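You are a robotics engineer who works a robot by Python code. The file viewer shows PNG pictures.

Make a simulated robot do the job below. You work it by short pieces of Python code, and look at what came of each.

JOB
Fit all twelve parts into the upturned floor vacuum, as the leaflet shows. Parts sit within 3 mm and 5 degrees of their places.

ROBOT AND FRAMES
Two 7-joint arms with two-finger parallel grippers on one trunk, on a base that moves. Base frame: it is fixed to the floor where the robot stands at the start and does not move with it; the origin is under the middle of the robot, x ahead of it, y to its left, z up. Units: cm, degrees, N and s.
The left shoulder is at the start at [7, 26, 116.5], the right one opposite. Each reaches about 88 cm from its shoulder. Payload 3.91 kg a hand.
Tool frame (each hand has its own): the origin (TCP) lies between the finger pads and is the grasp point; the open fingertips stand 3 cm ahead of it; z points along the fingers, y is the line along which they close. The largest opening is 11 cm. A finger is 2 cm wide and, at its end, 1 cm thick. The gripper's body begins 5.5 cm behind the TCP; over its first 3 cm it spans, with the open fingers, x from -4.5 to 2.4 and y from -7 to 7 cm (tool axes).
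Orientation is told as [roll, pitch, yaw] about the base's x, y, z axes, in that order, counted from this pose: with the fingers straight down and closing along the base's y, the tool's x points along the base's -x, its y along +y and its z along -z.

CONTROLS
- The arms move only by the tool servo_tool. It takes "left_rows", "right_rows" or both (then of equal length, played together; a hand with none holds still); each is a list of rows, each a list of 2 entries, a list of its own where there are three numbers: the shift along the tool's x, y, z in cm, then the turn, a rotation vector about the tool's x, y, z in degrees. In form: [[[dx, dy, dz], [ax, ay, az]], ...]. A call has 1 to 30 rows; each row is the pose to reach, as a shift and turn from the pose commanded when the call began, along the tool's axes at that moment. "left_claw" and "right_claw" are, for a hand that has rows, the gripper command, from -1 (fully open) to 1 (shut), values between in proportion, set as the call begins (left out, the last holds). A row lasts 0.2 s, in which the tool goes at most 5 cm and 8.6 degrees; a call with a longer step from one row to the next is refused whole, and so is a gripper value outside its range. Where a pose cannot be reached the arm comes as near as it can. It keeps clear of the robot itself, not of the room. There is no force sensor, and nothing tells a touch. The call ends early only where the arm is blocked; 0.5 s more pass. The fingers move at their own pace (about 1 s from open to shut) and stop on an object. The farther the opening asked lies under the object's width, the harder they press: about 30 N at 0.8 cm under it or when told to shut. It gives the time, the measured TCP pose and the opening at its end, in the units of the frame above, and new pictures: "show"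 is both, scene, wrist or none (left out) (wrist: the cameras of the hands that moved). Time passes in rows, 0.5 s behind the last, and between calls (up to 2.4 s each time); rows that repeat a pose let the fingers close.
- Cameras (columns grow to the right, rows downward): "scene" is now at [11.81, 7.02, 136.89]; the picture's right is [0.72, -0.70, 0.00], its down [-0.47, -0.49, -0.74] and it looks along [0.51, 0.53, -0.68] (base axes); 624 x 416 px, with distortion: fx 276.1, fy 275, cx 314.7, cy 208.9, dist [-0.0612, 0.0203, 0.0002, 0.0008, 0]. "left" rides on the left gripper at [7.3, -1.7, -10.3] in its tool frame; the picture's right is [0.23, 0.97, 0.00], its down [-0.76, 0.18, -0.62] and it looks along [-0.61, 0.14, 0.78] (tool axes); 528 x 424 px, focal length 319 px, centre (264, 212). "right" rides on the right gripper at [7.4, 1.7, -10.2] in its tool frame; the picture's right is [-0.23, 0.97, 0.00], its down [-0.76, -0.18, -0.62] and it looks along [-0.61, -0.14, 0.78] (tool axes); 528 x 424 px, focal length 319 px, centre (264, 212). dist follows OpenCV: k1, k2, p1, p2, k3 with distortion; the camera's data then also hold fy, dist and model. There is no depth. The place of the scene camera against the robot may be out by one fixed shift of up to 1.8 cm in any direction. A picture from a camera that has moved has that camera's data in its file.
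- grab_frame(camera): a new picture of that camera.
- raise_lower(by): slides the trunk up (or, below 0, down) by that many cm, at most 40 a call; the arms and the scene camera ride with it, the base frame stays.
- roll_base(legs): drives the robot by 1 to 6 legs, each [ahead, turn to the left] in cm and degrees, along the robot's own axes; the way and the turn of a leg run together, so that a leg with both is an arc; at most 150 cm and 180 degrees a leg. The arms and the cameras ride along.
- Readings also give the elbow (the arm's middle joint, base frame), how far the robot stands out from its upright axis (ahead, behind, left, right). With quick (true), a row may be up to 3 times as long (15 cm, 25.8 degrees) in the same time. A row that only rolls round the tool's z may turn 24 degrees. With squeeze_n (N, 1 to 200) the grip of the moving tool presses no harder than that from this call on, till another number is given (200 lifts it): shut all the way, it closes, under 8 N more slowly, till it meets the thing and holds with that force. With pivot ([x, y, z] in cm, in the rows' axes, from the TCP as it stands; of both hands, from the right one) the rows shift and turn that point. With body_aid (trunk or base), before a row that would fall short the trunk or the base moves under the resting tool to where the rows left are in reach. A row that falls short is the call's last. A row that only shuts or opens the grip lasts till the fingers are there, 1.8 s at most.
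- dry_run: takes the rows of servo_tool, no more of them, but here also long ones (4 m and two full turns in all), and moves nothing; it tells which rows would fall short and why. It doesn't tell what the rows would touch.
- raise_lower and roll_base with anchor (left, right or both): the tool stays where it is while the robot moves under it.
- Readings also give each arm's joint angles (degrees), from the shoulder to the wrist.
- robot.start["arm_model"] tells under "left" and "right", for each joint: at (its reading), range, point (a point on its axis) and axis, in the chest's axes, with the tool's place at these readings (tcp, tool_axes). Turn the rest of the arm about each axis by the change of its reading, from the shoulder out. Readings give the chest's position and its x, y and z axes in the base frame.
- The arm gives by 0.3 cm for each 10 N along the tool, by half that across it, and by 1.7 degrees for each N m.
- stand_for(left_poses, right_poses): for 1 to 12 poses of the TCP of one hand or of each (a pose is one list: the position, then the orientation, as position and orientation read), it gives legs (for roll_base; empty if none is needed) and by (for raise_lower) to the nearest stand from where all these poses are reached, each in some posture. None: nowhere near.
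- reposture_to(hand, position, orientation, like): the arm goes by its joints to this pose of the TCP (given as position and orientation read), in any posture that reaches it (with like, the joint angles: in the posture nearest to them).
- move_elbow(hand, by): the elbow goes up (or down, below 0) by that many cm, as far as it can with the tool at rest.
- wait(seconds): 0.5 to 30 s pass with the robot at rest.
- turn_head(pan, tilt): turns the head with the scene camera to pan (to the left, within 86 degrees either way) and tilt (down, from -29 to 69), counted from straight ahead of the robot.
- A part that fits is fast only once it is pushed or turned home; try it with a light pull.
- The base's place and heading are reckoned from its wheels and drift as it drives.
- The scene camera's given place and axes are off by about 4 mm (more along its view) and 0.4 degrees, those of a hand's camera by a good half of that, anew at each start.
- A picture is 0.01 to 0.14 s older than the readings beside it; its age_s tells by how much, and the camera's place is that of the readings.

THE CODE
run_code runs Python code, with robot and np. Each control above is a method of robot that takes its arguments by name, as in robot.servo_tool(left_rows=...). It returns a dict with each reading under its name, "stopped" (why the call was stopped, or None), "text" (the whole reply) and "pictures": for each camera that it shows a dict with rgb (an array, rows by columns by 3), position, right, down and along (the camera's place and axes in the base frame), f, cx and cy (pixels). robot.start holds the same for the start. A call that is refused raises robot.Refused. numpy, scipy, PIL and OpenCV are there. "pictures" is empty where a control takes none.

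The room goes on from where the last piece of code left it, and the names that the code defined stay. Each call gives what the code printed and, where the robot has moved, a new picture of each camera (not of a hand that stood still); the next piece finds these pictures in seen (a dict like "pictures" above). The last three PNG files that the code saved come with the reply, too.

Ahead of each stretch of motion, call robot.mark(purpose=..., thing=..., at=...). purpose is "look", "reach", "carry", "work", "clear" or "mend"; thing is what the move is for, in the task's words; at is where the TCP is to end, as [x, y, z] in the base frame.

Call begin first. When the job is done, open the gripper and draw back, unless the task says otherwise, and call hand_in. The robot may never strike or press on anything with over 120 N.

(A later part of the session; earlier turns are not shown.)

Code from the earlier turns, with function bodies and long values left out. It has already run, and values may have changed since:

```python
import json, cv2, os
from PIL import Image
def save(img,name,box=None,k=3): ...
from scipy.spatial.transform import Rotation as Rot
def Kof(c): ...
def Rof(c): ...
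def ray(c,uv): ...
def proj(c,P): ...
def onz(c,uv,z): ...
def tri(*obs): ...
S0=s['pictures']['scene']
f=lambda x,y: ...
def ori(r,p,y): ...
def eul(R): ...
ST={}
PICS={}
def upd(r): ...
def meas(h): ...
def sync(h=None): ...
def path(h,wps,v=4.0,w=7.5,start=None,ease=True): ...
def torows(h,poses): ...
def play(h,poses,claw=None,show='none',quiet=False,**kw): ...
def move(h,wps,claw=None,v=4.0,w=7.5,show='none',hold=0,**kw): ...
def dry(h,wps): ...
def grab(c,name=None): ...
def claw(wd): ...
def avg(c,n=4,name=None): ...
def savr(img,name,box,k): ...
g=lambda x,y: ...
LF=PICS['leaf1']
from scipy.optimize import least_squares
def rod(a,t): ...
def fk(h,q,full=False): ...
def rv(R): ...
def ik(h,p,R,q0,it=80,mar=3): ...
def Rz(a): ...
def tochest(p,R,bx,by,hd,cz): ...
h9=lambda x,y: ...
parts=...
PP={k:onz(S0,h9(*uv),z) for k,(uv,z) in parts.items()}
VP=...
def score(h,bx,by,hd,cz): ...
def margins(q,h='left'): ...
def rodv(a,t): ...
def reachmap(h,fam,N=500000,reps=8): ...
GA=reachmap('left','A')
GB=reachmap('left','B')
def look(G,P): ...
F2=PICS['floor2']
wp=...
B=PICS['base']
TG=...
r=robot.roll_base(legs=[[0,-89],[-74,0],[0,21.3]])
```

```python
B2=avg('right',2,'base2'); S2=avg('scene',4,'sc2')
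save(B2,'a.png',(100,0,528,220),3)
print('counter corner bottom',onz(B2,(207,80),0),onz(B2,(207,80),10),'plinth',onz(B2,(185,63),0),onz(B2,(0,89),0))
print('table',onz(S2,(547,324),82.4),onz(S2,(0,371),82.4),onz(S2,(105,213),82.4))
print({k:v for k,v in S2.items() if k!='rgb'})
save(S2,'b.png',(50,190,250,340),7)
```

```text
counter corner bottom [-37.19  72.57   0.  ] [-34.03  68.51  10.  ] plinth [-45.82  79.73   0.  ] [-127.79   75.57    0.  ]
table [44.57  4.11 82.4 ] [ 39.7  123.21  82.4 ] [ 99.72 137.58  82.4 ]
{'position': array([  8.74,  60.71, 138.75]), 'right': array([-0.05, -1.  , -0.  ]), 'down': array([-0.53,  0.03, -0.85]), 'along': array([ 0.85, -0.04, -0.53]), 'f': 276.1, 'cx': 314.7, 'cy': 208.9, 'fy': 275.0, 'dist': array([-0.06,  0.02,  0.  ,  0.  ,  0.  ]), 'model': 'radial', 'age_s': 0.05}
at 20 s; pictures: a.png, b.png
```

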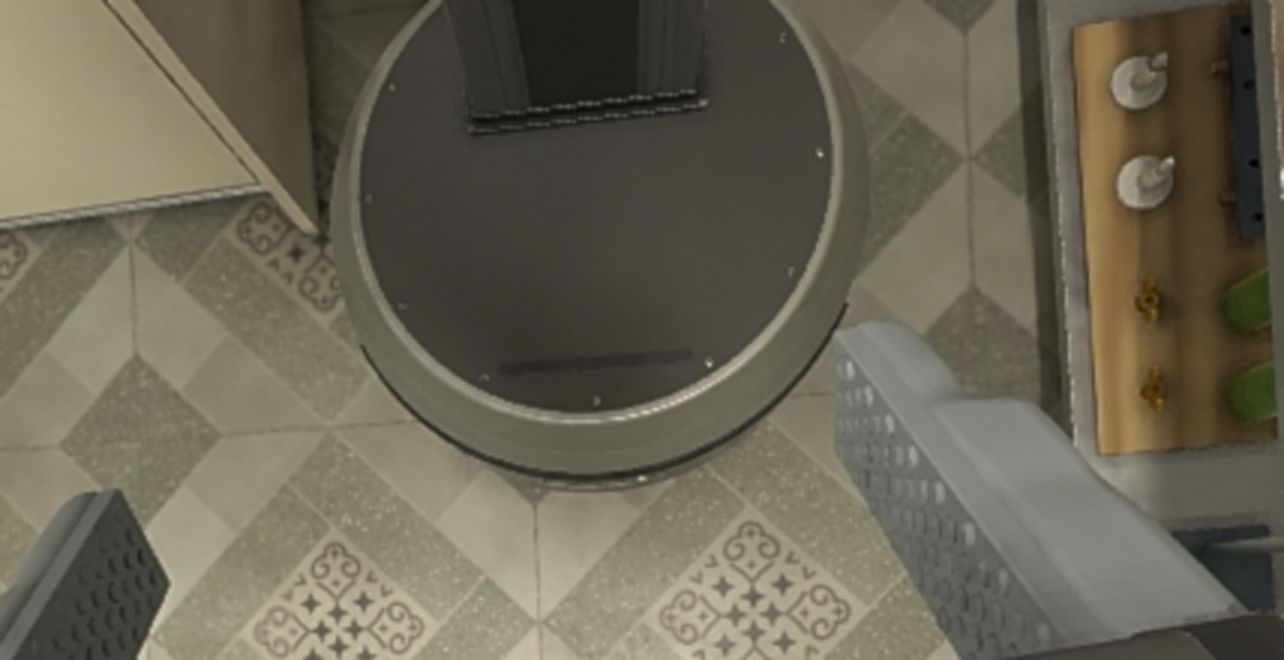

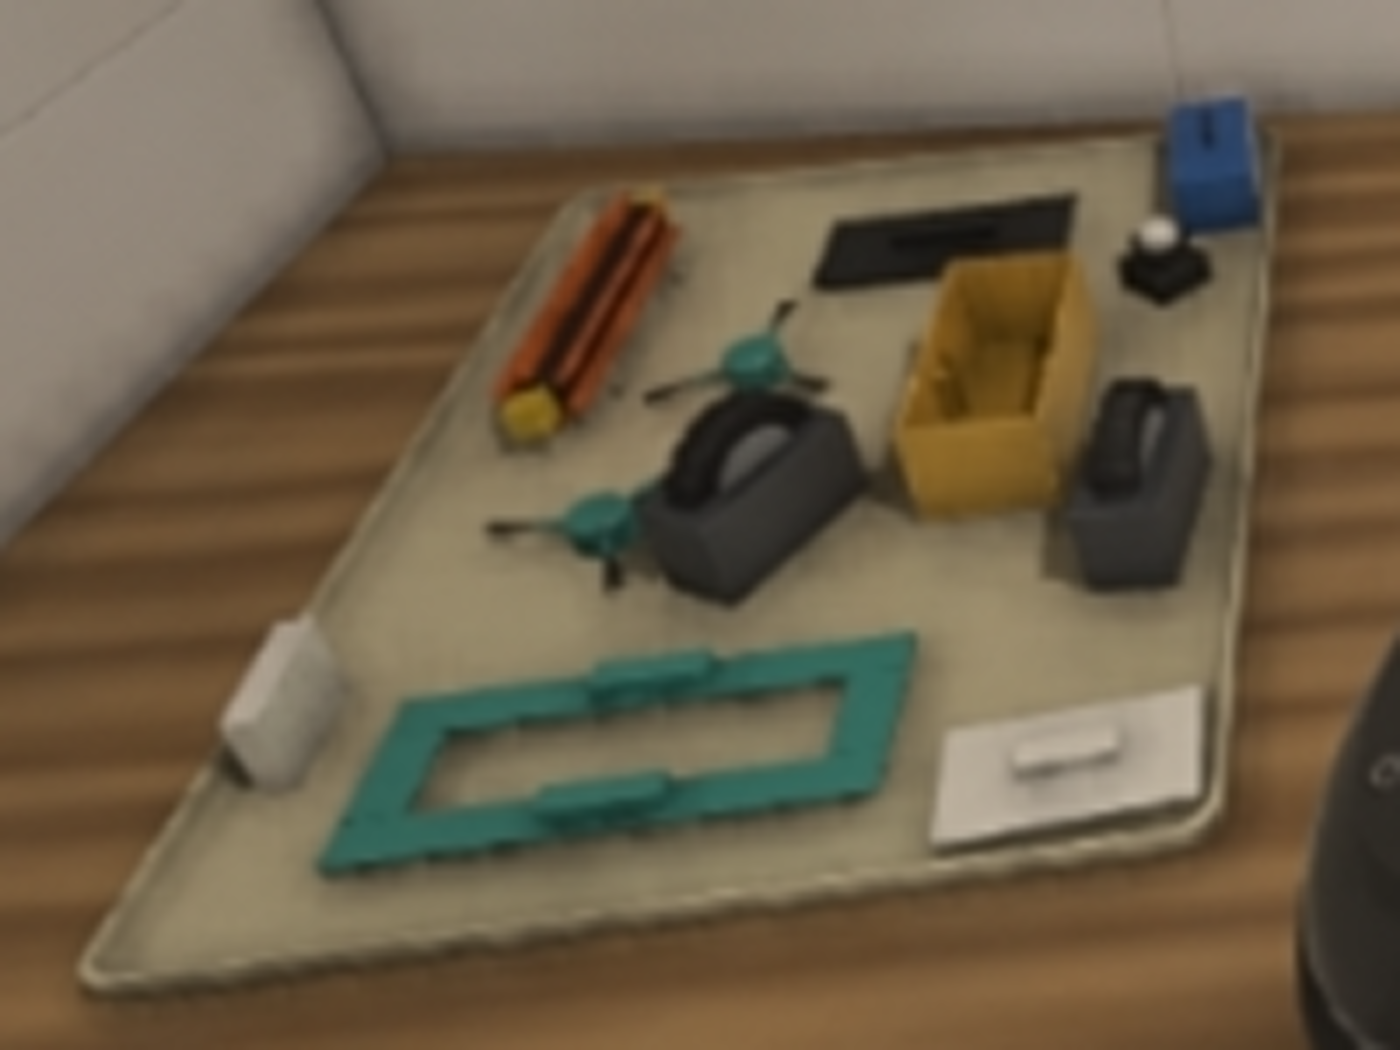

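```python
k7=lambda x,y:(50+x/7,190+y/7)
pairs={'batt tab':((1175,228),(1208,127)),'ball':((1043,293),(1160,233)),'cover tab':((565,592),(1066,745)),'guard NL':((185,432),(320,866)),'guard FR':((580,483),(916,633)),'guard NR':((455,553),(878,790)),'brushA':((712,262),(755,358)),'roller near':((543,228),(530,413)),'lid c':((935,240),(945,236)),'bin FR':((950,262),(1077,252)),'bin NL':((675,325),(897,432))}
for k,(a,b) in pairs.items(): print(k,*tri((S0,h9(*a)),(S2,k7(*b))))
print('corner',tri((S0,(466,349)),(S2,(547,322))))
```

```text
batt tab [96.5  90.5  84.96] [0.15, 0.15]
ball [88.1  91.11 84.01] [0.13, 0.13]
cover tab [57.53 87.4  82.04] [0.18, 0.18]
guard NL [ 53.6  113.3   81.16] [0.15, 0.15]
guard FR [63.66 95.22 81.69] [0.22, 0.22]
guard NR [56.23 94.06 81.53] [0.07, 0.07]
brushA [ 81.51 109.15  81.92] [0.16, 0.16]
roller near [ 76.64 117.07  82.86] [0.19, 0.19]
lid c [ 92.01 103.8   81.49] [0.13, 0.13]
bin FR [84.56 93.87 85.67] [0.03, 0.03]
bin NL [71.19 97.55 85.87] [0.14, 0.14]
corner (array([47.39,  0.68, 79.66]), [0.45, 0.45])
at 20 s; pictures: none, as the robot has not moved
```

```python
PP={k:onz(S0,h9(*uv),z-2.0) for k,(uv,z) in parts.items()}
print({k:v[:2].round(1).tolist() for k,v in PP.items()})
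VP2={k:[v[0]+1,v[1]+1,v[2]-1] for k,v in VP.items()}
names=[k for k in PP for z in(0,1)]+[k for k in VP2 for z in(0,1)]
TG=np.array([[p[0],p[1],z] for k,p in PP.items() for z in((85,95) if k in('cover','guard','filter') else (86,98))]+[[p[0],p[1],z] for k,p in VP2.items() for z in(91.5,101)])
for nm,G in(('A',GA),('B',GB)):
  for ymax in (62,68,76):
    res=[]
    for hd in range(-100,1,5):
        for by in range(52,ymax+1,2):
            for gap in(5,7,9,11,13,15):
                bx=47.3-0.0565*by-28.4-gap
                for cz in(104,108,112,116.6,121,125,129):
                    m=look(G,(TG-[bx,by,cz])@Rz(hd)); res.append((round(np.sort(m)[:3].mean(),1),round(m.min(),1),round(np.sort(m)[:8].mean(),1),round(bx,1),by,hd,cz,gap,names[m.argmin()]))
    res.sort(reverse=True);print(nm,ymax);[print('  ',[float(y) for y in x[:-1]],x[-1]) for x in res[:5]]
```

```text
{'battery': [96.6, 90.7], 'cover': [57.5, 87.6], 'wheelA': [70.3, 86.8], 'wheelB': [69.8, 102.6], 'roller': [84.8, 119.2], 'guard': [58.8, 104.1], 'bin': [78.2, 96.5], 'filter': [59.3, 116.3], 'lid': [91.4, 103.1], 'brushA': [80.5, 107.8], 'brushB': [68.8, 109.9], 'caster': [87.0, 90.0]}
A 62
   [4.3, 3.3, 5.7, 8.4, 62.0, -50.0, 112.0, 7.0] cover
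   [4.1, 4.0, 5.3, 8.4, 62.0, -50.0, 108.0, 7.0] vbin
   [3.2, 2.7, 4.6, 8.4, 62.0, -50.0, 116.6, 7.0] vwR
   [3.2, 2.3, 5.3, 6.4, 62.0, -50.0, 112.0, 9.0] roller
   [2.7, 1.9, 3.8, 8.5, 60.0, -45.0, 112.0, 7.0] vwR
A 68
   [5.9, 4.1, 8.1, 6.1, 68.0, -60.0, 116.6, 9.0] cover
   [5.9, 4.0, 7.6, 6.2, 66.0, -55.0, 112.0, 9.0] cover
   [5.6, 2.8, 8.4, 6.1, 68.0, -60.0, 112.0, 9.0] cover
   [5.1, 3.5, 8.1, 6.1, 68.0, -60.0, 108.0, 9.0] cover
   [5.0, 4.9, 7.1, 6.2, 66.0, -55.0, 108.0, 9.0] cover
A 76
   [7.2, 5.4, 8.9, 3.9, 70.0, -60.0, 112.0, 11.0] cover
   [6.6, 3.5, 8.6, 1.7, 74.0, -65.0, 112.0, 13.0] battery
   [6.4, 5.4, 8.3, 3.9, 70.0, -65.0, 108.0, 11.0] cover
   [6.4, 4.7, 9.5, 3.8, 72.0, -65.0, 108.0, 11.0] cover
   [6.4, 4.5, 9.8, 3.8, 72.0, -65.0, 112.0, 11.0] cover
B 62
   [8.0, 5.2, 10.8, 8.4, 62.0, -40.0, 116.6, 7.0] cover
   [7.7, 4.1, 10.8, 10.5, 60.0, -35.0, 116.6, 5.0] cover
   [7.6, 5.5, 12.1, 10.4, 62.0, -40.0, 125.0, 5.0] roller
   [7.6, 4.7, 11.2, 10.4, 62.0, -30.0, 116.6, 5.0] cover
   [7.5, 6.0, 9.2, 8.5, 60.0, -40.0, 112.0, 7.0] cover
B 68
   [10.9, 5.2, 15.0, 10.1, 68.0, -45.0, 129.0, 5.0] cover
   [10.6, 6.3, 14.1, 10.2, 66.0, -45.0, 129.0, 5.0] cover
   [10.5, 4.6, 13.3, 8.1, 68.0, -50.0, 125.0, 7.0] cover
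   [10.5, 3.5, 14.1, 10.2, 66.0, -40.0, 125.0, 5.0] cover
   [10.3, 5.4, 14.7, 10.2, 66.0, -35.0, 125.0, 5.0] cover
B 76
   [11.7, 3.8, 15.7, 9.8, 72.0, -45.0, 129.0, 5.0] cover
   [11.5, 4.0, 15.7, 9.7, 74.0, -45.0, 129.0, 5.0] cover
   [11.4, 4.5, 15.3, 9.9, 70.0, -45.0, 129.0, 5.0] cover
   [11.4, 2.8, 15.7, 9.7, 74.0, -50.0, 129.0, 5.0] cover
   [11.1, 6.4, 15.4, 7.8, 72.0, -50.0, 129.0, 7.0] cover
at 20 s; pictures: none, as the robot has not moved
```

```python
CZ=[104,108,112,116.6,121,125]
def rep(bx,by,hd,G=GA):
    M=np.array([look(G,(TG-[bx,by,cz])@Rz(hd)).reshape(-1,2).min(1) for cz in CZ])
    print((bx,by,hd))
    print('      ',' '.join('%6s'%n[:6] for n in names[::2]))
    for cz,m in zip(CZ,M): print('%6.1f'%cz,' '.join('%6.0f'%x for x in m))
rep(-1.75,66.2,-75);rep(4.6,72.6,-65);rep(3,74,-68);rep(6,70,-60)
```

```text
(-1.75, 66.2, -75)
       batter  cover wheelA wheelB roller  guard    bin filter    lid brushA brushB caster   vbin    vwL    vwR   vbat  vpinL  vpinR  vcast
 104.0     -1     11     14     13     -1      5     23      9     -1      5     17     24     11      9     13     13     12     13     15
 108.0     -1     16     18     14     -1      6     23      8     -1      3     18     27     10     12     17     17     16     17     18
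 112.0     -1     20     21     16     -1      8     25      8     -1     -0     18     30     10     15     19     21     20     20     22
 116.6     -1     24     24     17     -1      9     27      8     -1     -1     18     28     11     19     23     25     24     24     25
 121.0     -1     27     28     19     -1     10     24     11     -1     -1     17      9     10     21     26     28     27     27     29
 125.0     -1     29     32     19     -1     10     13     13     -1     -1      9      1     11     22     22     31     31     21     33
(4.6, 72.6, -65)
       batter  cover wheelA wheelB roller  guard    bin filter    lid brushA brushB caster   vbin    vwL    vwR   vbat  vpinL  vpinR  vcast
 104.0     18      3     10     12     10     11     13      7     24     22     13     20     13     14      5     11     13      5     10
 108.0     23      3     13     15     19     16     16      9     29     24     16     24     13     15      8     14     17      9     14
 112.0     26      3     16     18     13     20     19     11     31     27     20     27     13     15     10     18     20     11     17
 116.6     14      4     21     22      3     24     23     12     33     31     23     31     13     15      9     20     24     11     20
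 121.0      1      5     24     25     -0     27     26     13     18     34     27     35     12     15      6     19     27      8     17
 125.0     -1      8     28     28     -1     29     30     14      6     38     31     38      8     15      3     13     29      3     11
(3, 74, -68)
       batter  cover wheelA wheelB roller  guard    bin filter    lid brushA brushB caster   vbin    vwL    vwR   vbat  vpinL  vpinR  vcast
 104.0     16      3     10     13      3     11     14      6     24     22     12     22     14     14      6     12     13      5     12
 108.0     19      5     13     16      8     15     17      8     29     24     15     25     15     17      9     15     17      9     14
 112.0     22      5     15     19      2     19     19     10     30     27     18     28     15     17     12     18     20     13     18
 116.6     10      6     20     23     -0     24     23     11     28     29     21     32     15     17     11     21     24     12     21
 121.0     -1      8     23     27     -1     28     26     12      1     33     24     37     15     17      8     21     28      8     19
 125.0     -1     10     27     31     -1     30     29     12     -0     36     27     40     11     18      3     15     31      3     13
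(6, 70, -60)
       batter  cover wheelA wheelB roller  guard    bin filter    lid brushA brushB caster   vbin    vwL    vwR   vbat  vpinL  vpinR  vcast
 104.0     22      2     11     10     18     12     14      9     26     20     14     20     11     14      3     11     13      3      9
 108.0     26      3     14     13     24     16     17     12     29     23     18     23     11     12      5     13     17      6     13
 112.0     21      2     18     15     25     19     20     14     31     26     21     27     10     12      8     16     19      9     15
 116.6     10      3     22     19     12     23     24     16     34     29     25     30     10     13      6     19     23      7     19
 121.0      1      4     25     22     -0     26     28     17     31     32     29     34      9     12      3     15     26      5     14
 125.0     -1      7     28     26     -1     28     32     20      9     37     33     38      5     13     -0     10     23      1      9
at 20 s; pictures: none, as the robot has not moved
```

```python
robot.mark(purpose='reach',thing='stand beside the tray and the vacuum',at=[74,23,106])
r=robot.roll_base(legs=[[0,-49],[-9,0],[0,73]]);upd(r);sync();print(r['text'])
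```

```text
time_s: 24.5
left_position: [-28.98, -13.51, 105.88]
left_orientation: [0.2, -42.1, -142.7]
left_grip_width: 11.02
left_joint angles: [-55.3, 142.2, 35.8, 78.1, -29.3, 6.2, 132.8]
left_elbow: [4.96, 8.94, 131.99]
right_position: [-32.66, 38.99, 106.97]
right_orientation: [0.0, 37.8, -130.5]
right_grip_width: 11.03
right_joint angles: [130.1, -10.4, -134.2, 85.2, -34.2, 80.8, -173.4]
right_elbow: [-39.87, 55.19, 138.77]
trunk travel left (down, up): [-67.5, 26.5]
robot x, y, heading: [-1.32, 66.8, -138.6]
stands out: [77.2, 28.4, 55.9, 32.6]
chest position: [-1.41, 66.79, 116.56]
chest axes: [[-0.7486, -0.6631, -0.0002], [0.6631, -0.7486, -0.0002], [0.0, -0.0003, 1.0]]
head pan, tilt: [85.9, 32.0]
stopped in leg 2: the robot was blocked (the scanner: something stands in the base's way); the commanded pose is now the measured one
at 25 s; pictures: scene, right, left
```

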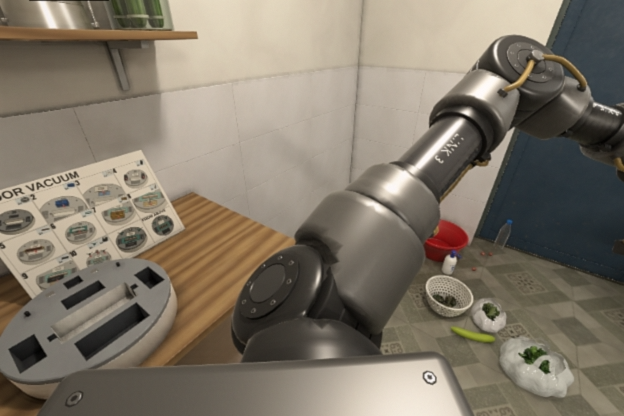

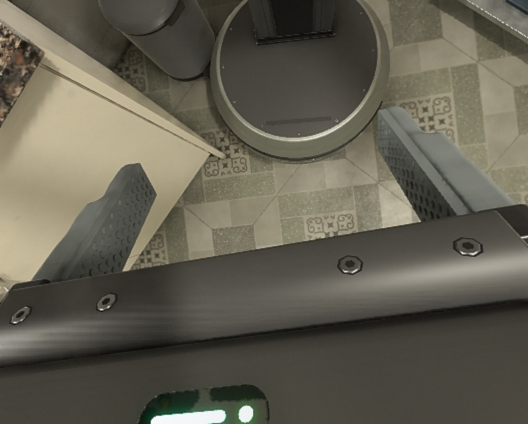

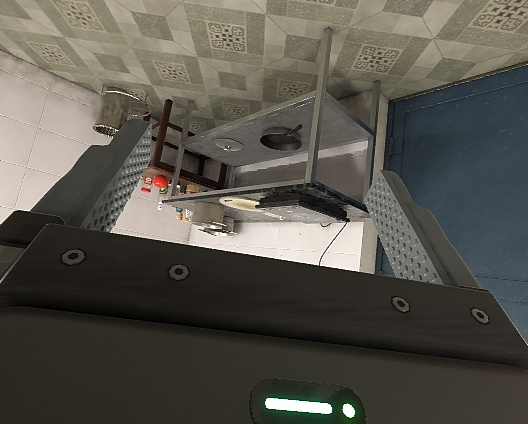

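```python
B3=avg('right',3,'base3'); 
a=(np.clip((B3['rgb']/255.)**0.6,0,1)*255).astype(np.uint8)
save(a,'a.png',(80,0,420,180),4)
for uv in[(188,80),(170,76),(205,72),(210,55)]: print(uv,onz(B3,uv,0))
for z in(25,30,35): print(z,onz(B3,(100,5),z),onz(B3,(140,38),z),onz(B3,(183,5),z),onz(F2,(233,280),z),onz(F2,(260,261),z))
print('counter',onz(B3,(224,157),0),'shelf',onz(B3,(500,22),15))
```

```text
(188, 80) [-23.84 103.86   0.  ]
(170, 76) [-26.96 110.77   0.  ]
(205, 72) [-17.44 100.24   0.  ]
(210, 55) [-11.26 102.67   0.  ]
25 [-24.32 128.31  25.  ] [-24.6  110.78  25.  ] [ -8.76 105.47  25.  ] [-31.73 120.77  25.  ] [-18.18 135.28  25.  ]
30 [-24.71 123.51  30.  ] [-24.98 106.9   30.  ] [ -9.97 101.87  30.  ] [-30.08 115.93  30.  ] [-17.13 129.8   30.  ]
35 [-25.1  118.71  35.  ] [-25.35 103.03  35.  ] [-11.19  98.28  35.  ] [-28.43 111.08  35.  ] [-16.07 124.32  35.  ]
counter [-38.13  73.88   0.  ] shelf [45.28 28.1  15.  ]
at 25 s; pictures: a.png
```

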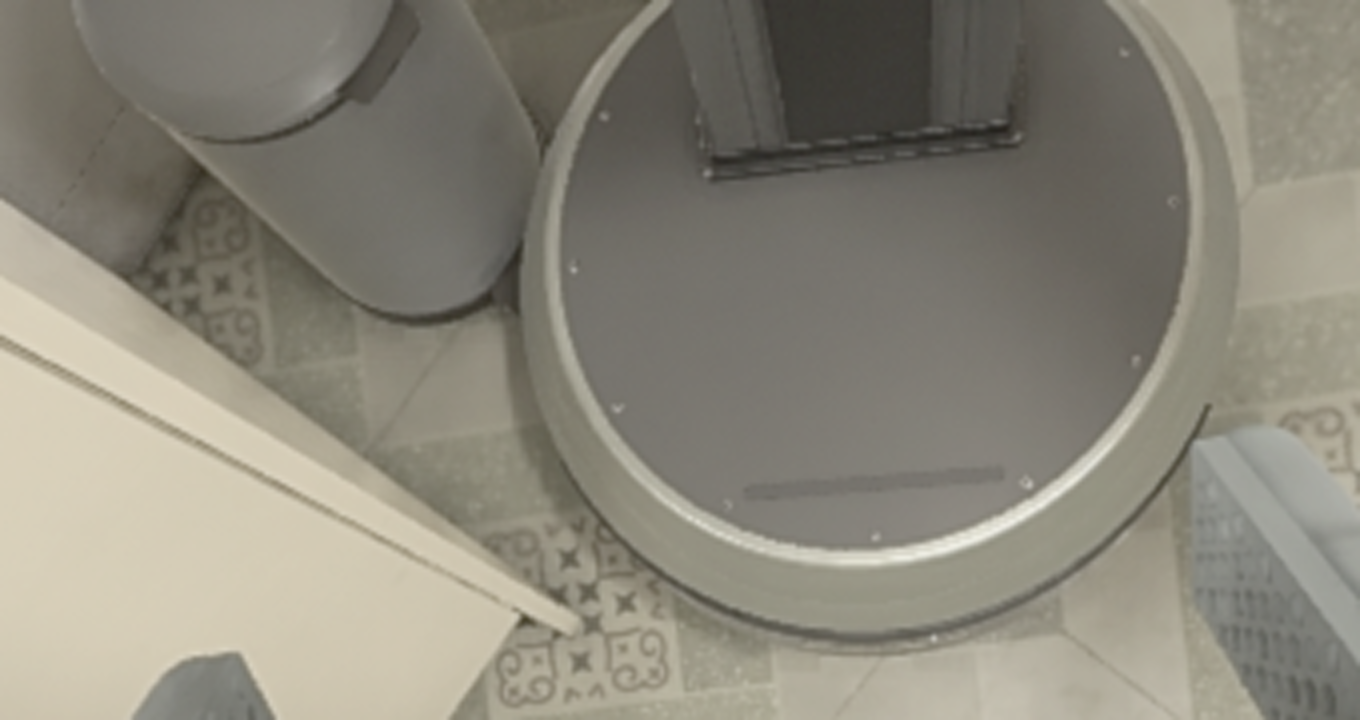

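```python
L3=grab('left','room')
print('steel table legs',onz(L3,(329,28),0),onz(L3,(377,83),0),onz(L3,(190,100),0))
print('floor seen',onz(L3,(0,0),0),onz(L3,(264,0),0),onz(L3,(527,0),0))
print('right cam floor seen',onz(B3,(150,230),0),onz(B3,(380,190),0),onz(B2,(0,100),0),onz(B2,(0,280),0),onz(B2,(200,250),0))
rep(6,68.5,-58);rep(7,68,-55)
```

```text
steel table legs [ -96.28 -105.47    0.  ] [ -95.26 -153.69    0.  ] [-213.38 -110.67    0.  ]
floor seen [-220.48   -4.14    0.  ] [-110.66  -77.93    0.  ] [ -29.98 -132.13    0.  ]
right cam floor seen [-79.38  79.58   0.  ] [-11.86  20.97   0.  ] [-128.     70.96   -0.  ] [-131.43   -5.65   -0.  ] [-41.72   7.16   0.  ]
(6, 68.5, -58)
       batter  cover wheelA wheelB roller  guard    bin filter    lid brushA brushB caster   vbin    vwL    vwR   vbat  vpinL  vpinR  vcast
 104.0     20      3     12      9     16     12     14     11     24     21     15     20     11     14      3     11     13      3      9
 108.0     23      4     15     12     19     16     18     13     28     23     18     23     10     12      5     13     16      5     12
 112.0     17      3     18     15     20     19     21     16     31     26     21     26     10     12      7     16     19      9     15
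 116.6      7      4     22     19     14     23     25     18     33     30     25     31     10     13      5     18     23      7     18
 121.0     -0      5     26     21     -1     26     29     19     23     33     29     34      8     11      3     15     26      5     13
 125.0     -1      7     29     25     -1     28     33     22      6     37     32     38      4     13     -1      9     21      1      8
(7, 68, -55)
       batter  cover wheelA wheelB roller  guard    bin filter    lid brushA brushB caster   vbin    vwL    vwR   vbat  vpinL  vpinR  vcast
 104.0     22      2     12      9     22     11     15     13     26     20     13     20     10     13      0      9     13      0      7
 108.0     22      2     16     11     25     14     19     15     28     23     17     22     10     12      3     12     16      4     11
 112.0     17      1     19     14     29     17     21     18     31     25     19     26      9     12      4     15     19      7     13
 116.6      5      2     23     17     25     21     26     22     34     29     23     30      9     12      2     16     22      5     15
 121.0     -0      3     26     21      2     24     29     25     23     33     26     33      5     12      0     11     24      2     11
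 125.0     -1      6     28     24     -1     27     33     29      4     37     30     30      1     13     -1      7     17     -1      6
at 25 s; pictures: none, as the robot has not moved
```

```python
robot.mark(purpose='mend',thing='stand beside the tray and the vacuum, clear of the waste bin',at=[78,24,106])
r=robot.roll_base(legs=[[0,-27],[-7.2,0],[0,104]]);upd(r);sync();print(r['text'])
```

```text
time_s: 27.5
left_position: [-36.47, -10.61, 105.74]
left_orientation: [0.2, -42.1, -148.0]
left_grip_width: 11.02
left_joint angles: [-55.3, 142.2, 35.8, 78.1, -29.3, 6.2, 132.8]
left_elbow: [-0.53, 8.25, 132.15]
right_position: [-35.26, 42.12, 106.9]
right_orientation: [0.0, 37.7, -135.8]
right_grip_width: 11.03
right_joint angles: [130.1, -10.4, -134.2, 85.2, -34.3, 80.8, -173.4]
right_elbow: [-41.08, 58.97, 138.39]
trunk travel left (down, up): [-67.5, 26.5]
robot x, y, heading: [-0.76, 66.88, -143.6]
stands out: [77.2, 28.4, 55.9, 32.6]
chest position: [-1.42, 66.79, 116.56]
chest axes: [[-0.8072, -0.5902, -0.0002], [0.5902, -0.8072, -0.0002], [-0.0001, -0.0003, 1.0]]
head pan, tilt: [85.9, 32.0]
stopped in leg 1: the robot was blocked (the scanner: something stands in the base's way); the commanded pose is now the measured one
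at 28 s; pictures: scene, right, left
```

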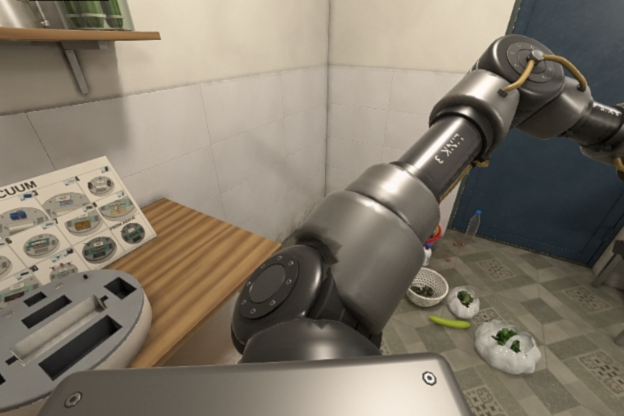

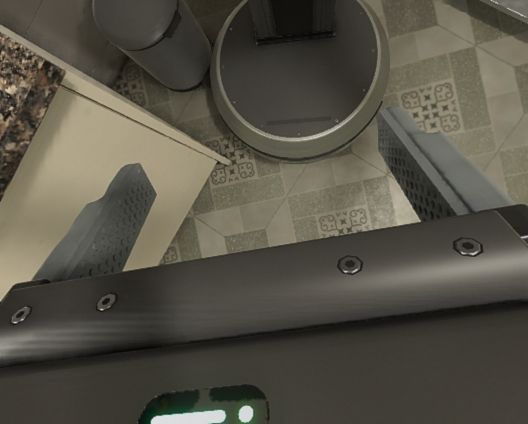

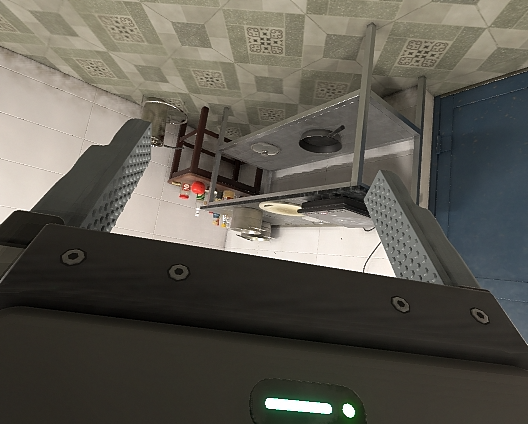

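```python
robot.mark(purpose='mend',thing='stand beside the tray and the vacuum, clear of the waste bin',at=[81,26,106])
r=robot.roll_base(legs=[[1.5,56],[0,92],[9.0,0],[0,-62]]);upd(r);sync();print(r['text'])
```

```text
time_s: 38.5
left_position: [67.34, 114.77, 105.97]
left_orientation: [0.3, -42.2, 1.6]
left_grip_width: 11.02
left_joint angles: [-55.4, 142.2, 35.8, 78.2, -29.3, 6.1, 132.8]
left_elbow: [26.74, 116.63, 132.13]
right_position: [39.66, 69.94, 107.07]
right_orientation: [-0.1, 37.8, 13.9]
right_grip_width: 11.03
right_joint angles: [130.1, -10.3, -134.2, 85.2, -34.1, 80.9, -173.3]
right_elbow: [36.12, 52.44, 138.66]
trunk travel left (down, up): [-67.5, 26.5]
robot x, y, heading: [-1.9, 65.6, 5.8]
stands out: [77.2, 28.4, 55.9, 32.6]
chest position: [-1.95, 65.65, 116.34]
chest axes: [[0.9947, 0.1027, -0.0002], [-0.1027, 0.9947, -0.0002], [0.0002, 0.0003, 1.0]]
head pan, tilt: [85.9, 32.0]
stopped in leg 2: the robot was blocked (the scanner: something stands in the base's way); the commanded pose is now the measured one
at 39 s; pictures: scene, right, left
```

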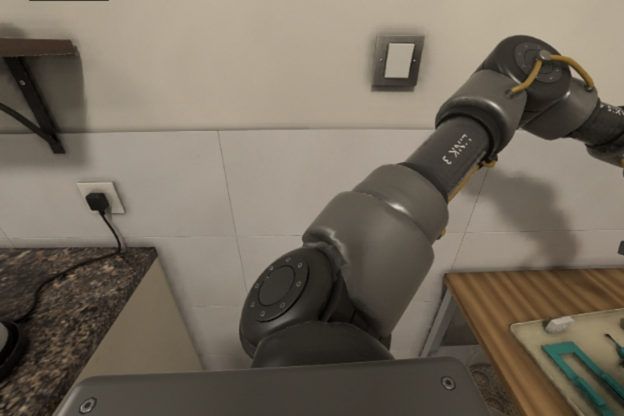

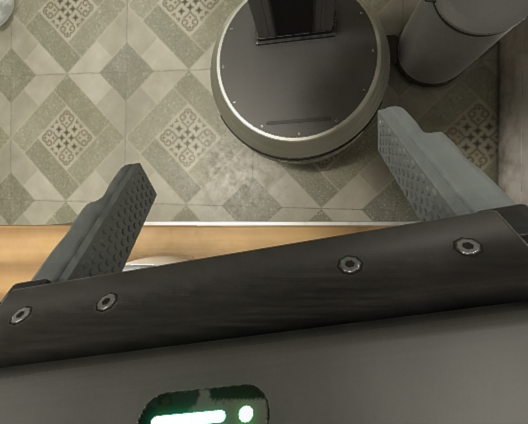

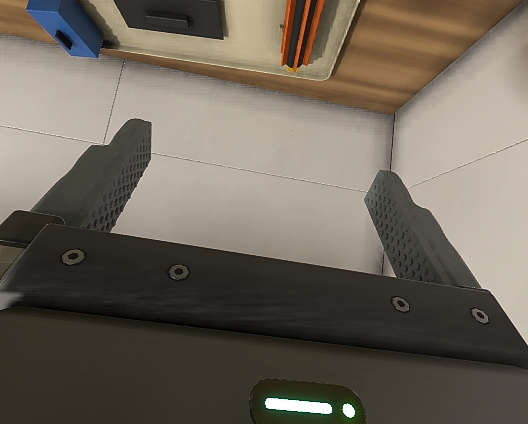

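```python
B4=avg('right',2,'base4'); L4=avg('left',2,'farside')
print('shelf edge',onz(B4,(250,222),15),onz(B4,(250,222),45),'table edge',onz(B4,(250,226),81),onz(B4,(20,226),81))
print('pedal',onz(B4,(388,45),2),onz(B4,(398,45),0))
robot.mark(purpose='reach',thing='stand beside the tray and the vacuum',at=[81,26,106])
r=robot.roll_base(legs=[[9.0,0],[0,-63]]);upd(r);sync();print(r['text'])
```

```text
shelf edge [47.17 52.76 15.  ] [45.07 58.19 45.  ] table edge [43.05 64.73 81.  ] [45.28 32.83 81.  ]
pedal [-16.89  95.49   2.  ] [-17.83  99.29   0.  ]
time_s: 51.5
left_position: [80.72, 24.62, 105.8]
left_orientation: [0.2, -42.1, -63.3]
left_grip_width: 11.02
left_joint angles: [-55.4, 142.2, 35.8, 78.1, -29.3, 6.2, 132.8]
left_elbow: [65.16, 62.05, 131.92]
right_position: [28.41, 30.57, 107.03]
right_orientation: [0.0, 37.9, -51.0]
right_grip_width: 11.03
right_joint angles: [130.1, -10.4, -134.3, 85.2, -34.0, 80.9, -173.2]
right_elbow: [11.22, 26.64, 138.65]
trunk travel left (down, up): [-67.5, 26.5]
robot x, y, heading: [6.73, 66.6, -58.7]
stands out: [77.2, 28.4, 55.9, 32.5]
chest position: [6.91, 66.53, 116.44]
chest axes: [[0.5152, -0.8571, 0.0], [0.8571, 0.5152, -0.0008], [0.0007, 0.0004, 1.0]]
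head pan, tilt: [85.9, 32.0]
at 52 s; pictures: scene, right, left
```

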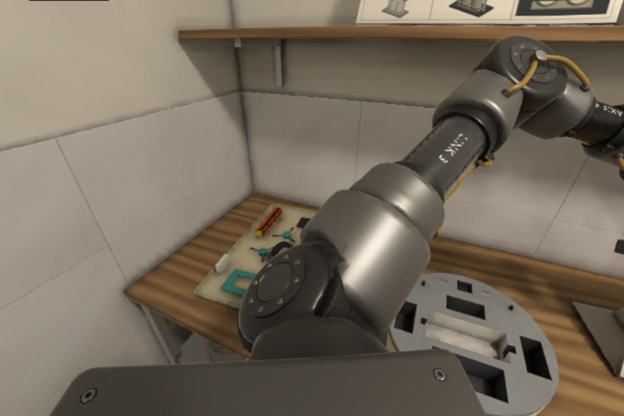

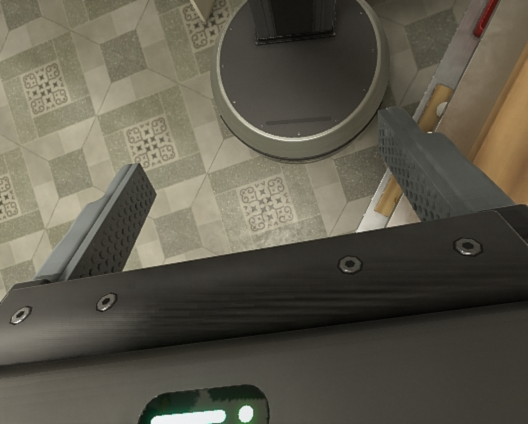

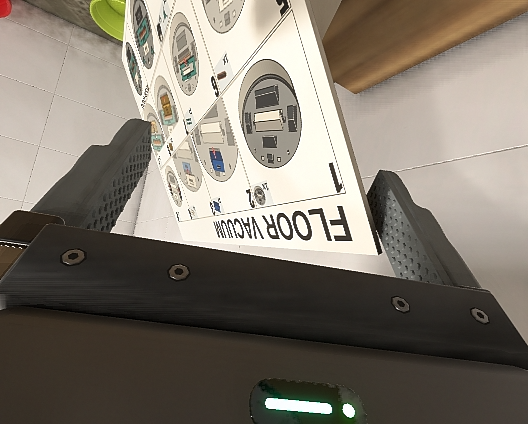

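```python
L5=avg('left',4,'leafmoved'); S5=avg('scene',4,'sc5')
robot.mark(purpose='look',thing='leaflet that was pushed aside',at=[80.7,24.6,105.8])
r=robot.turn_head(pan=35,tilt=38);upd(r)
S6=avg('scene',4,'sc6')
save(S6,'a.png',None,2); save(L5,'b.png',(80,0,480,300),3)
print({k:v for k,v in S6.items() if k!='rgb'})
```

```text
{'position': array([ 18.69,  58.09, 137.67]), 'right': array([-0.41, -0.91,  0.  ]), 'down': array([-0.56,  0.25, -0.79]), 'along': array([ 0.72, -0.32, -0.62]), 'f': 276.1, 'cx': 314.7, 'cy': 208.9, 'fy': 275.0, 'dist': array([-0.06,  0.02,  0.  ,  0.  ,  0.  ]), 'model': 'radial', 'age_s': 0.052}
at 53 s; pictures: scene, a.png, b.png
```

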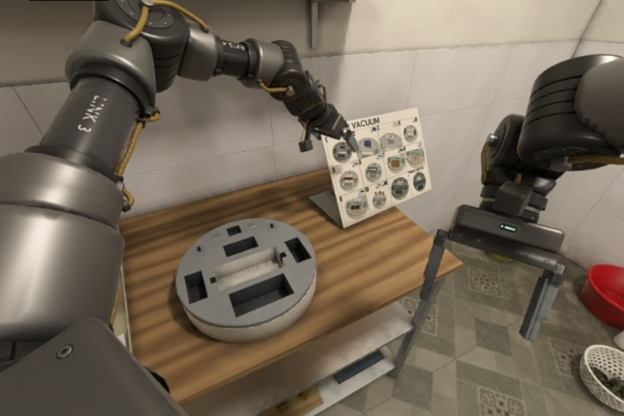

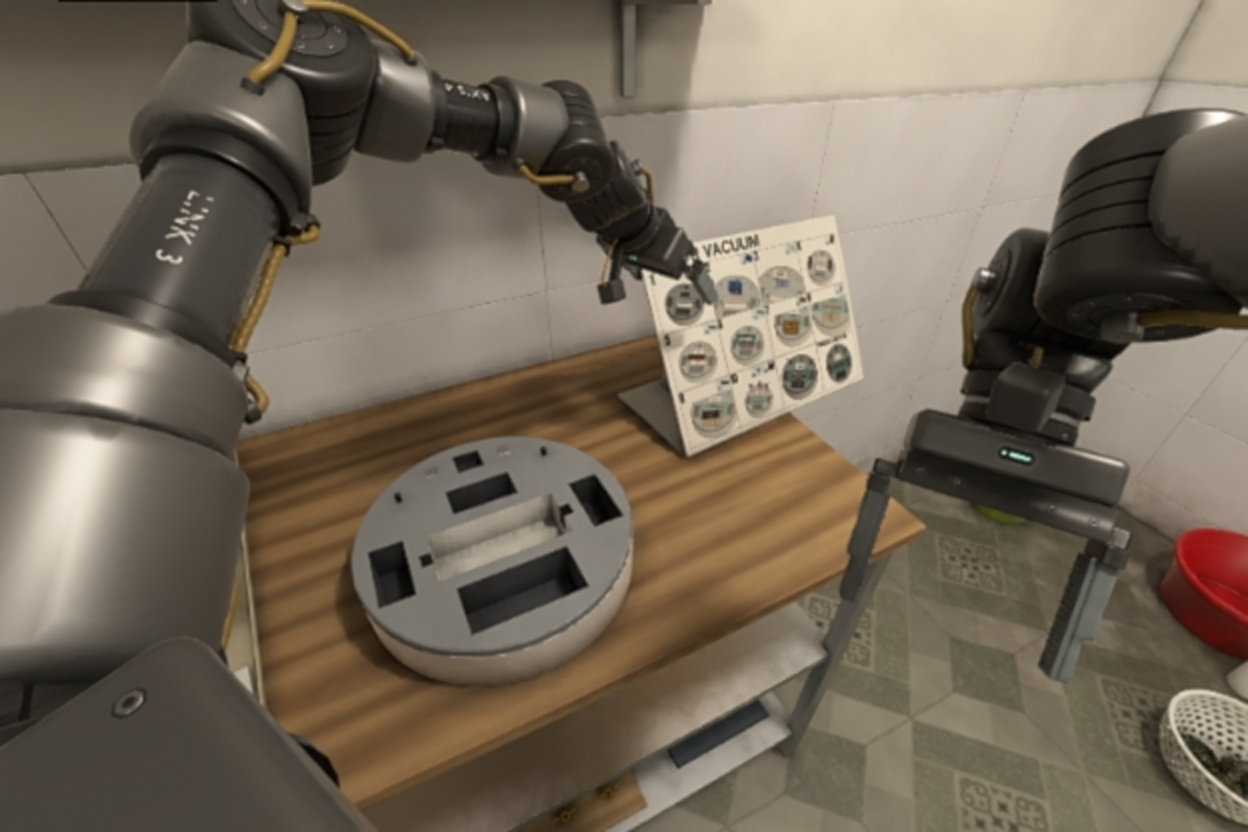

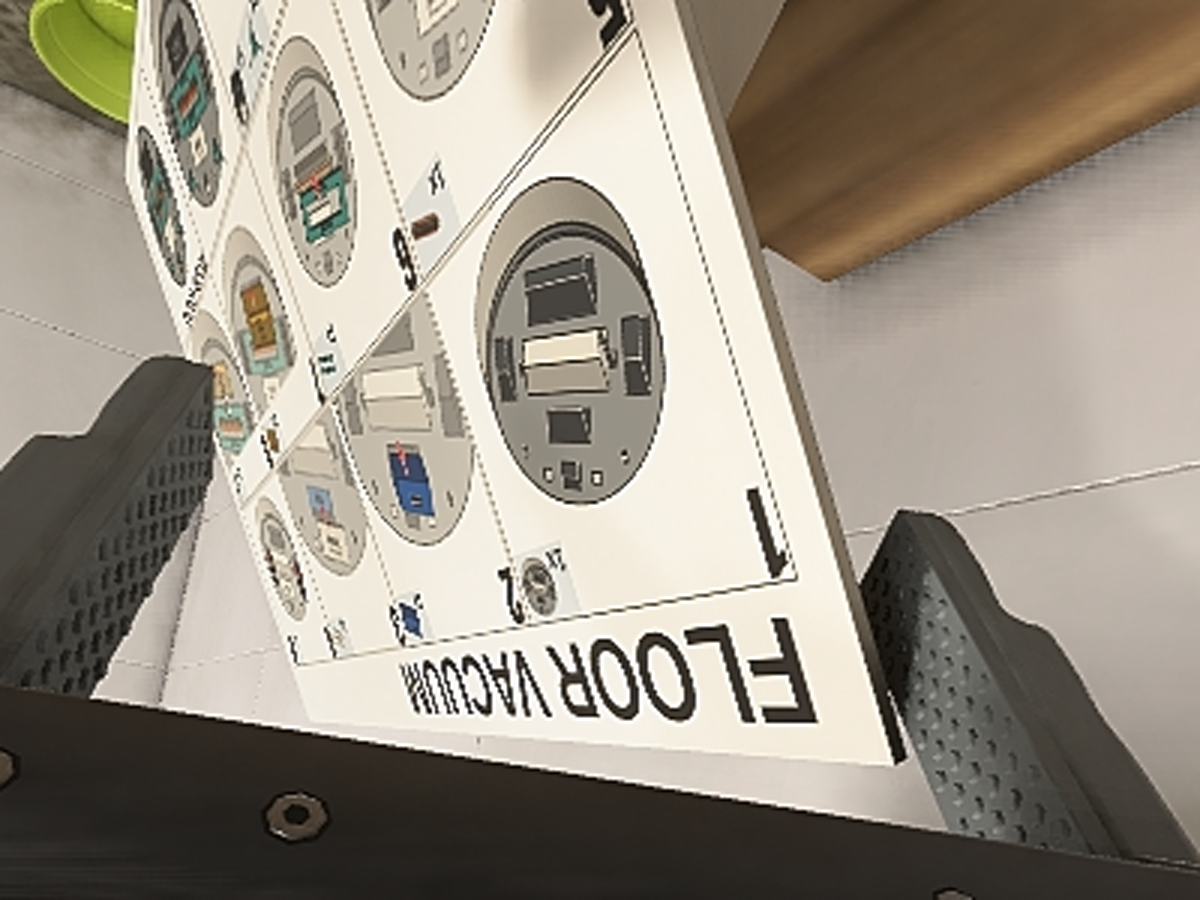

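```python
# board frame: origin bottom-left front corner, u right, v up the board, n out of the face
l5=lambda x,y:(80+x/3-1/3,y/3-1/3); lf=lambda x,y:(x/3-1/3,y/3-1/3); s6=lambda x,y:(x/2-.25,y/2-.25)
def board(x,k):
    W,H,u0,du,v0,dv=x
    if k=='TL':return[0,H,0]
    if k=='TR':return[W,H,0]
    if k=='BR':return[W,0,0]
    if k=='BL':return[0,0,0]
    return[u0+du*k[0],v0-dv*k[1],0]
old=[(S0,'TL',g(233,92)),(S0,'TR',g(1020,302)),(S0,'BR',g(700,890)),(S0,(3,2),g(575,632))]+[(LF,k,lf(*v)) for k,v in {(3,2):(533,122),(3,1):(518,403),(1,1):(1093,490),(2,1):(812,446),(2,2):(847,172),(1,2):(1160,221),(0,2):(1472,268),(0,1):(1371,531),(4,2):(218,75),(4,1):(232,359),(3,0):(508,636),(2,0):(775,676),(1,0):(1035,715)}.items()]
new=[(S6,'BL',s6(686,456)),(S6,'BR',s6(863,378)),(S6,'TR',s6(834,215))]+[(L5,k,l5(*v)) for k,v in {'TL':(897,764),'TR':(311,721),'BR':(126,178),(0,0):(796,579),(0,1):(636,33),(1,1):(424,287),(2,1):(333,398),(4,0):(298,664)}.items()]
RB0=np.array([[0,-1,0],[0,0,1],[-1,0,0.]]).T
def bpose(y): return y[:3],Rot.from_euler('xyz',y[3:6],degrees=True).as_matrix()@RB0
def res(x):
    out=[]
    for obs,y,hd in((old,x[6:12],0),(new,x[12:18],-58.7)):
        p,R=bpose(y)
        for c,k,uv in obs:
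            P=p+R@board(x[:6],k)
            if 'dist' in c: P=P-Rz(hd)@x[18:21]
            out+=list(proj(c,P)[0]-uv)
    return np.r_[out,x[18:21]/1.0,x[9]*2]
x0=np.r_[42,30,1,10,27,8.6, 84,62,81,0,20,3, 78,22,81,0,20,10, 0,0,0]
o=least_squares(res,x0);X=o.x;print(o.cost,X[:6],X[6:12],X[12:18],X[18:]);print(o.fun)
for nm,y in(('old',X[6:12]),('new',X[12:18])):
    p,R=bpose(y); print(nm,{k:(p+R@board(X[:6],k)).round(1).tolist() for k in('BL','BR','TL','TR')})
p,R=bpose(X[12:18]);tp,tR=meas('left')
print('TL in tool',tR.T@(p+R@board(X[:6],'TL')-tp),'board axes in tool',(tR.T@R).T)
print('plate back',onz(S6,s6(618,395),X[14]),'table edge',onz(S6,s6(792,414),X[14]),onz(S6,s6(925,527),X[14]))
```

```text
13.819504739710103 [42.7  30.17  1.03 10.05 27.03  8.74] [82.66 63.11 80.53 -0.36 30.14  3.44] [71.62 24.13 81.04  2.1  29.97 11.25] [ 0.25 -0.3  -0.53]
[-2.24  0.7  -0.88 -0.26  0.06 -0.3  -0.55 -0.93  0.14  0.18  0.95 -0.08 -0.62 -0.04 -1.69  0.15  0.3  -0.14  0.04 -0.24 -0.63  0.21  0.84  0.67
 -0.44 -0.63  0.3  -0.08  0.79  0.12 -0.75 -0.08 -0.47 -0.03  2.22  0.5   1.27 -0.45  0.59  0.46 -0.05  0.64 -0.21 -0.94  0.43  0.13 -0.13 -0.18
  0.27 -0.4   0.86 -0.2  -0.21  0.83 -0.17 -0.14  0.25 -0.3  -0.53 -0.73]
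old {'BL': [82.7, 63.1, 80.5], 'BR': [85.4, 20.5, 80.8], 'TL': [97.8, 64.2, 106.6], 'TR': [100.5, 21.6, 106.9]}
new {'BL': [71.6, 24.1, 81.0], 'BR': [79.2, -17.9, 79.7], 'TL': [86.6, 26.0, 107.2], 'TR': [94.2, -16.0, 105.8]}
TL in tool [-1.95  5.92 -0.04] board axes in tool [[-0.69 -0.29  0.67]
 [-0.71  0.47 -0.53]
 [-0.16 -0.83 -0.53]]
plate back [91.76 27.92 81.04] table edge [74.78  3.22 81.04] [46.89  2.08 81.04]
at 53 s; pictures: none, as the robot has not moved
```

```python
def rect(c,p,R,k=20,W=42.7,H=30.2):
    U,V=np.meshgrid(np.arange(0,W,1/k),H-np.arange(0,H,1/k))
    P=p+np.stack([U,V,0*U],-1).reshape(-1,3)@R.T
    uv=proj(c,P).reshape(U.shape+(2,)).astype(np.float32)
    return cv2.remap(c['rgb'],uv[...,0],uv[...,1],cv2.INTER_CUBIC)
Lnow=avg('left',4)
print('change since 1.5 s',np.abs(Lnow['rgb'].astype(float)-L5['rgb'])[:250,150:400].mean())
A=rect(LF,*bpose(X[6:12]));Bq=rect(L5,*bpose(X[12:18]))
Image.fromarray(np.vstack([A,Bq])).save('a.png')
save(S6,'b.png',(295,160,445,245),9)
save(Lnow,'c.png',(330,140,440,280),8)
```

```text
change since 1.5 s 10.905573333333333
at 53 s; pictures: a.png, b.png, c.png
```

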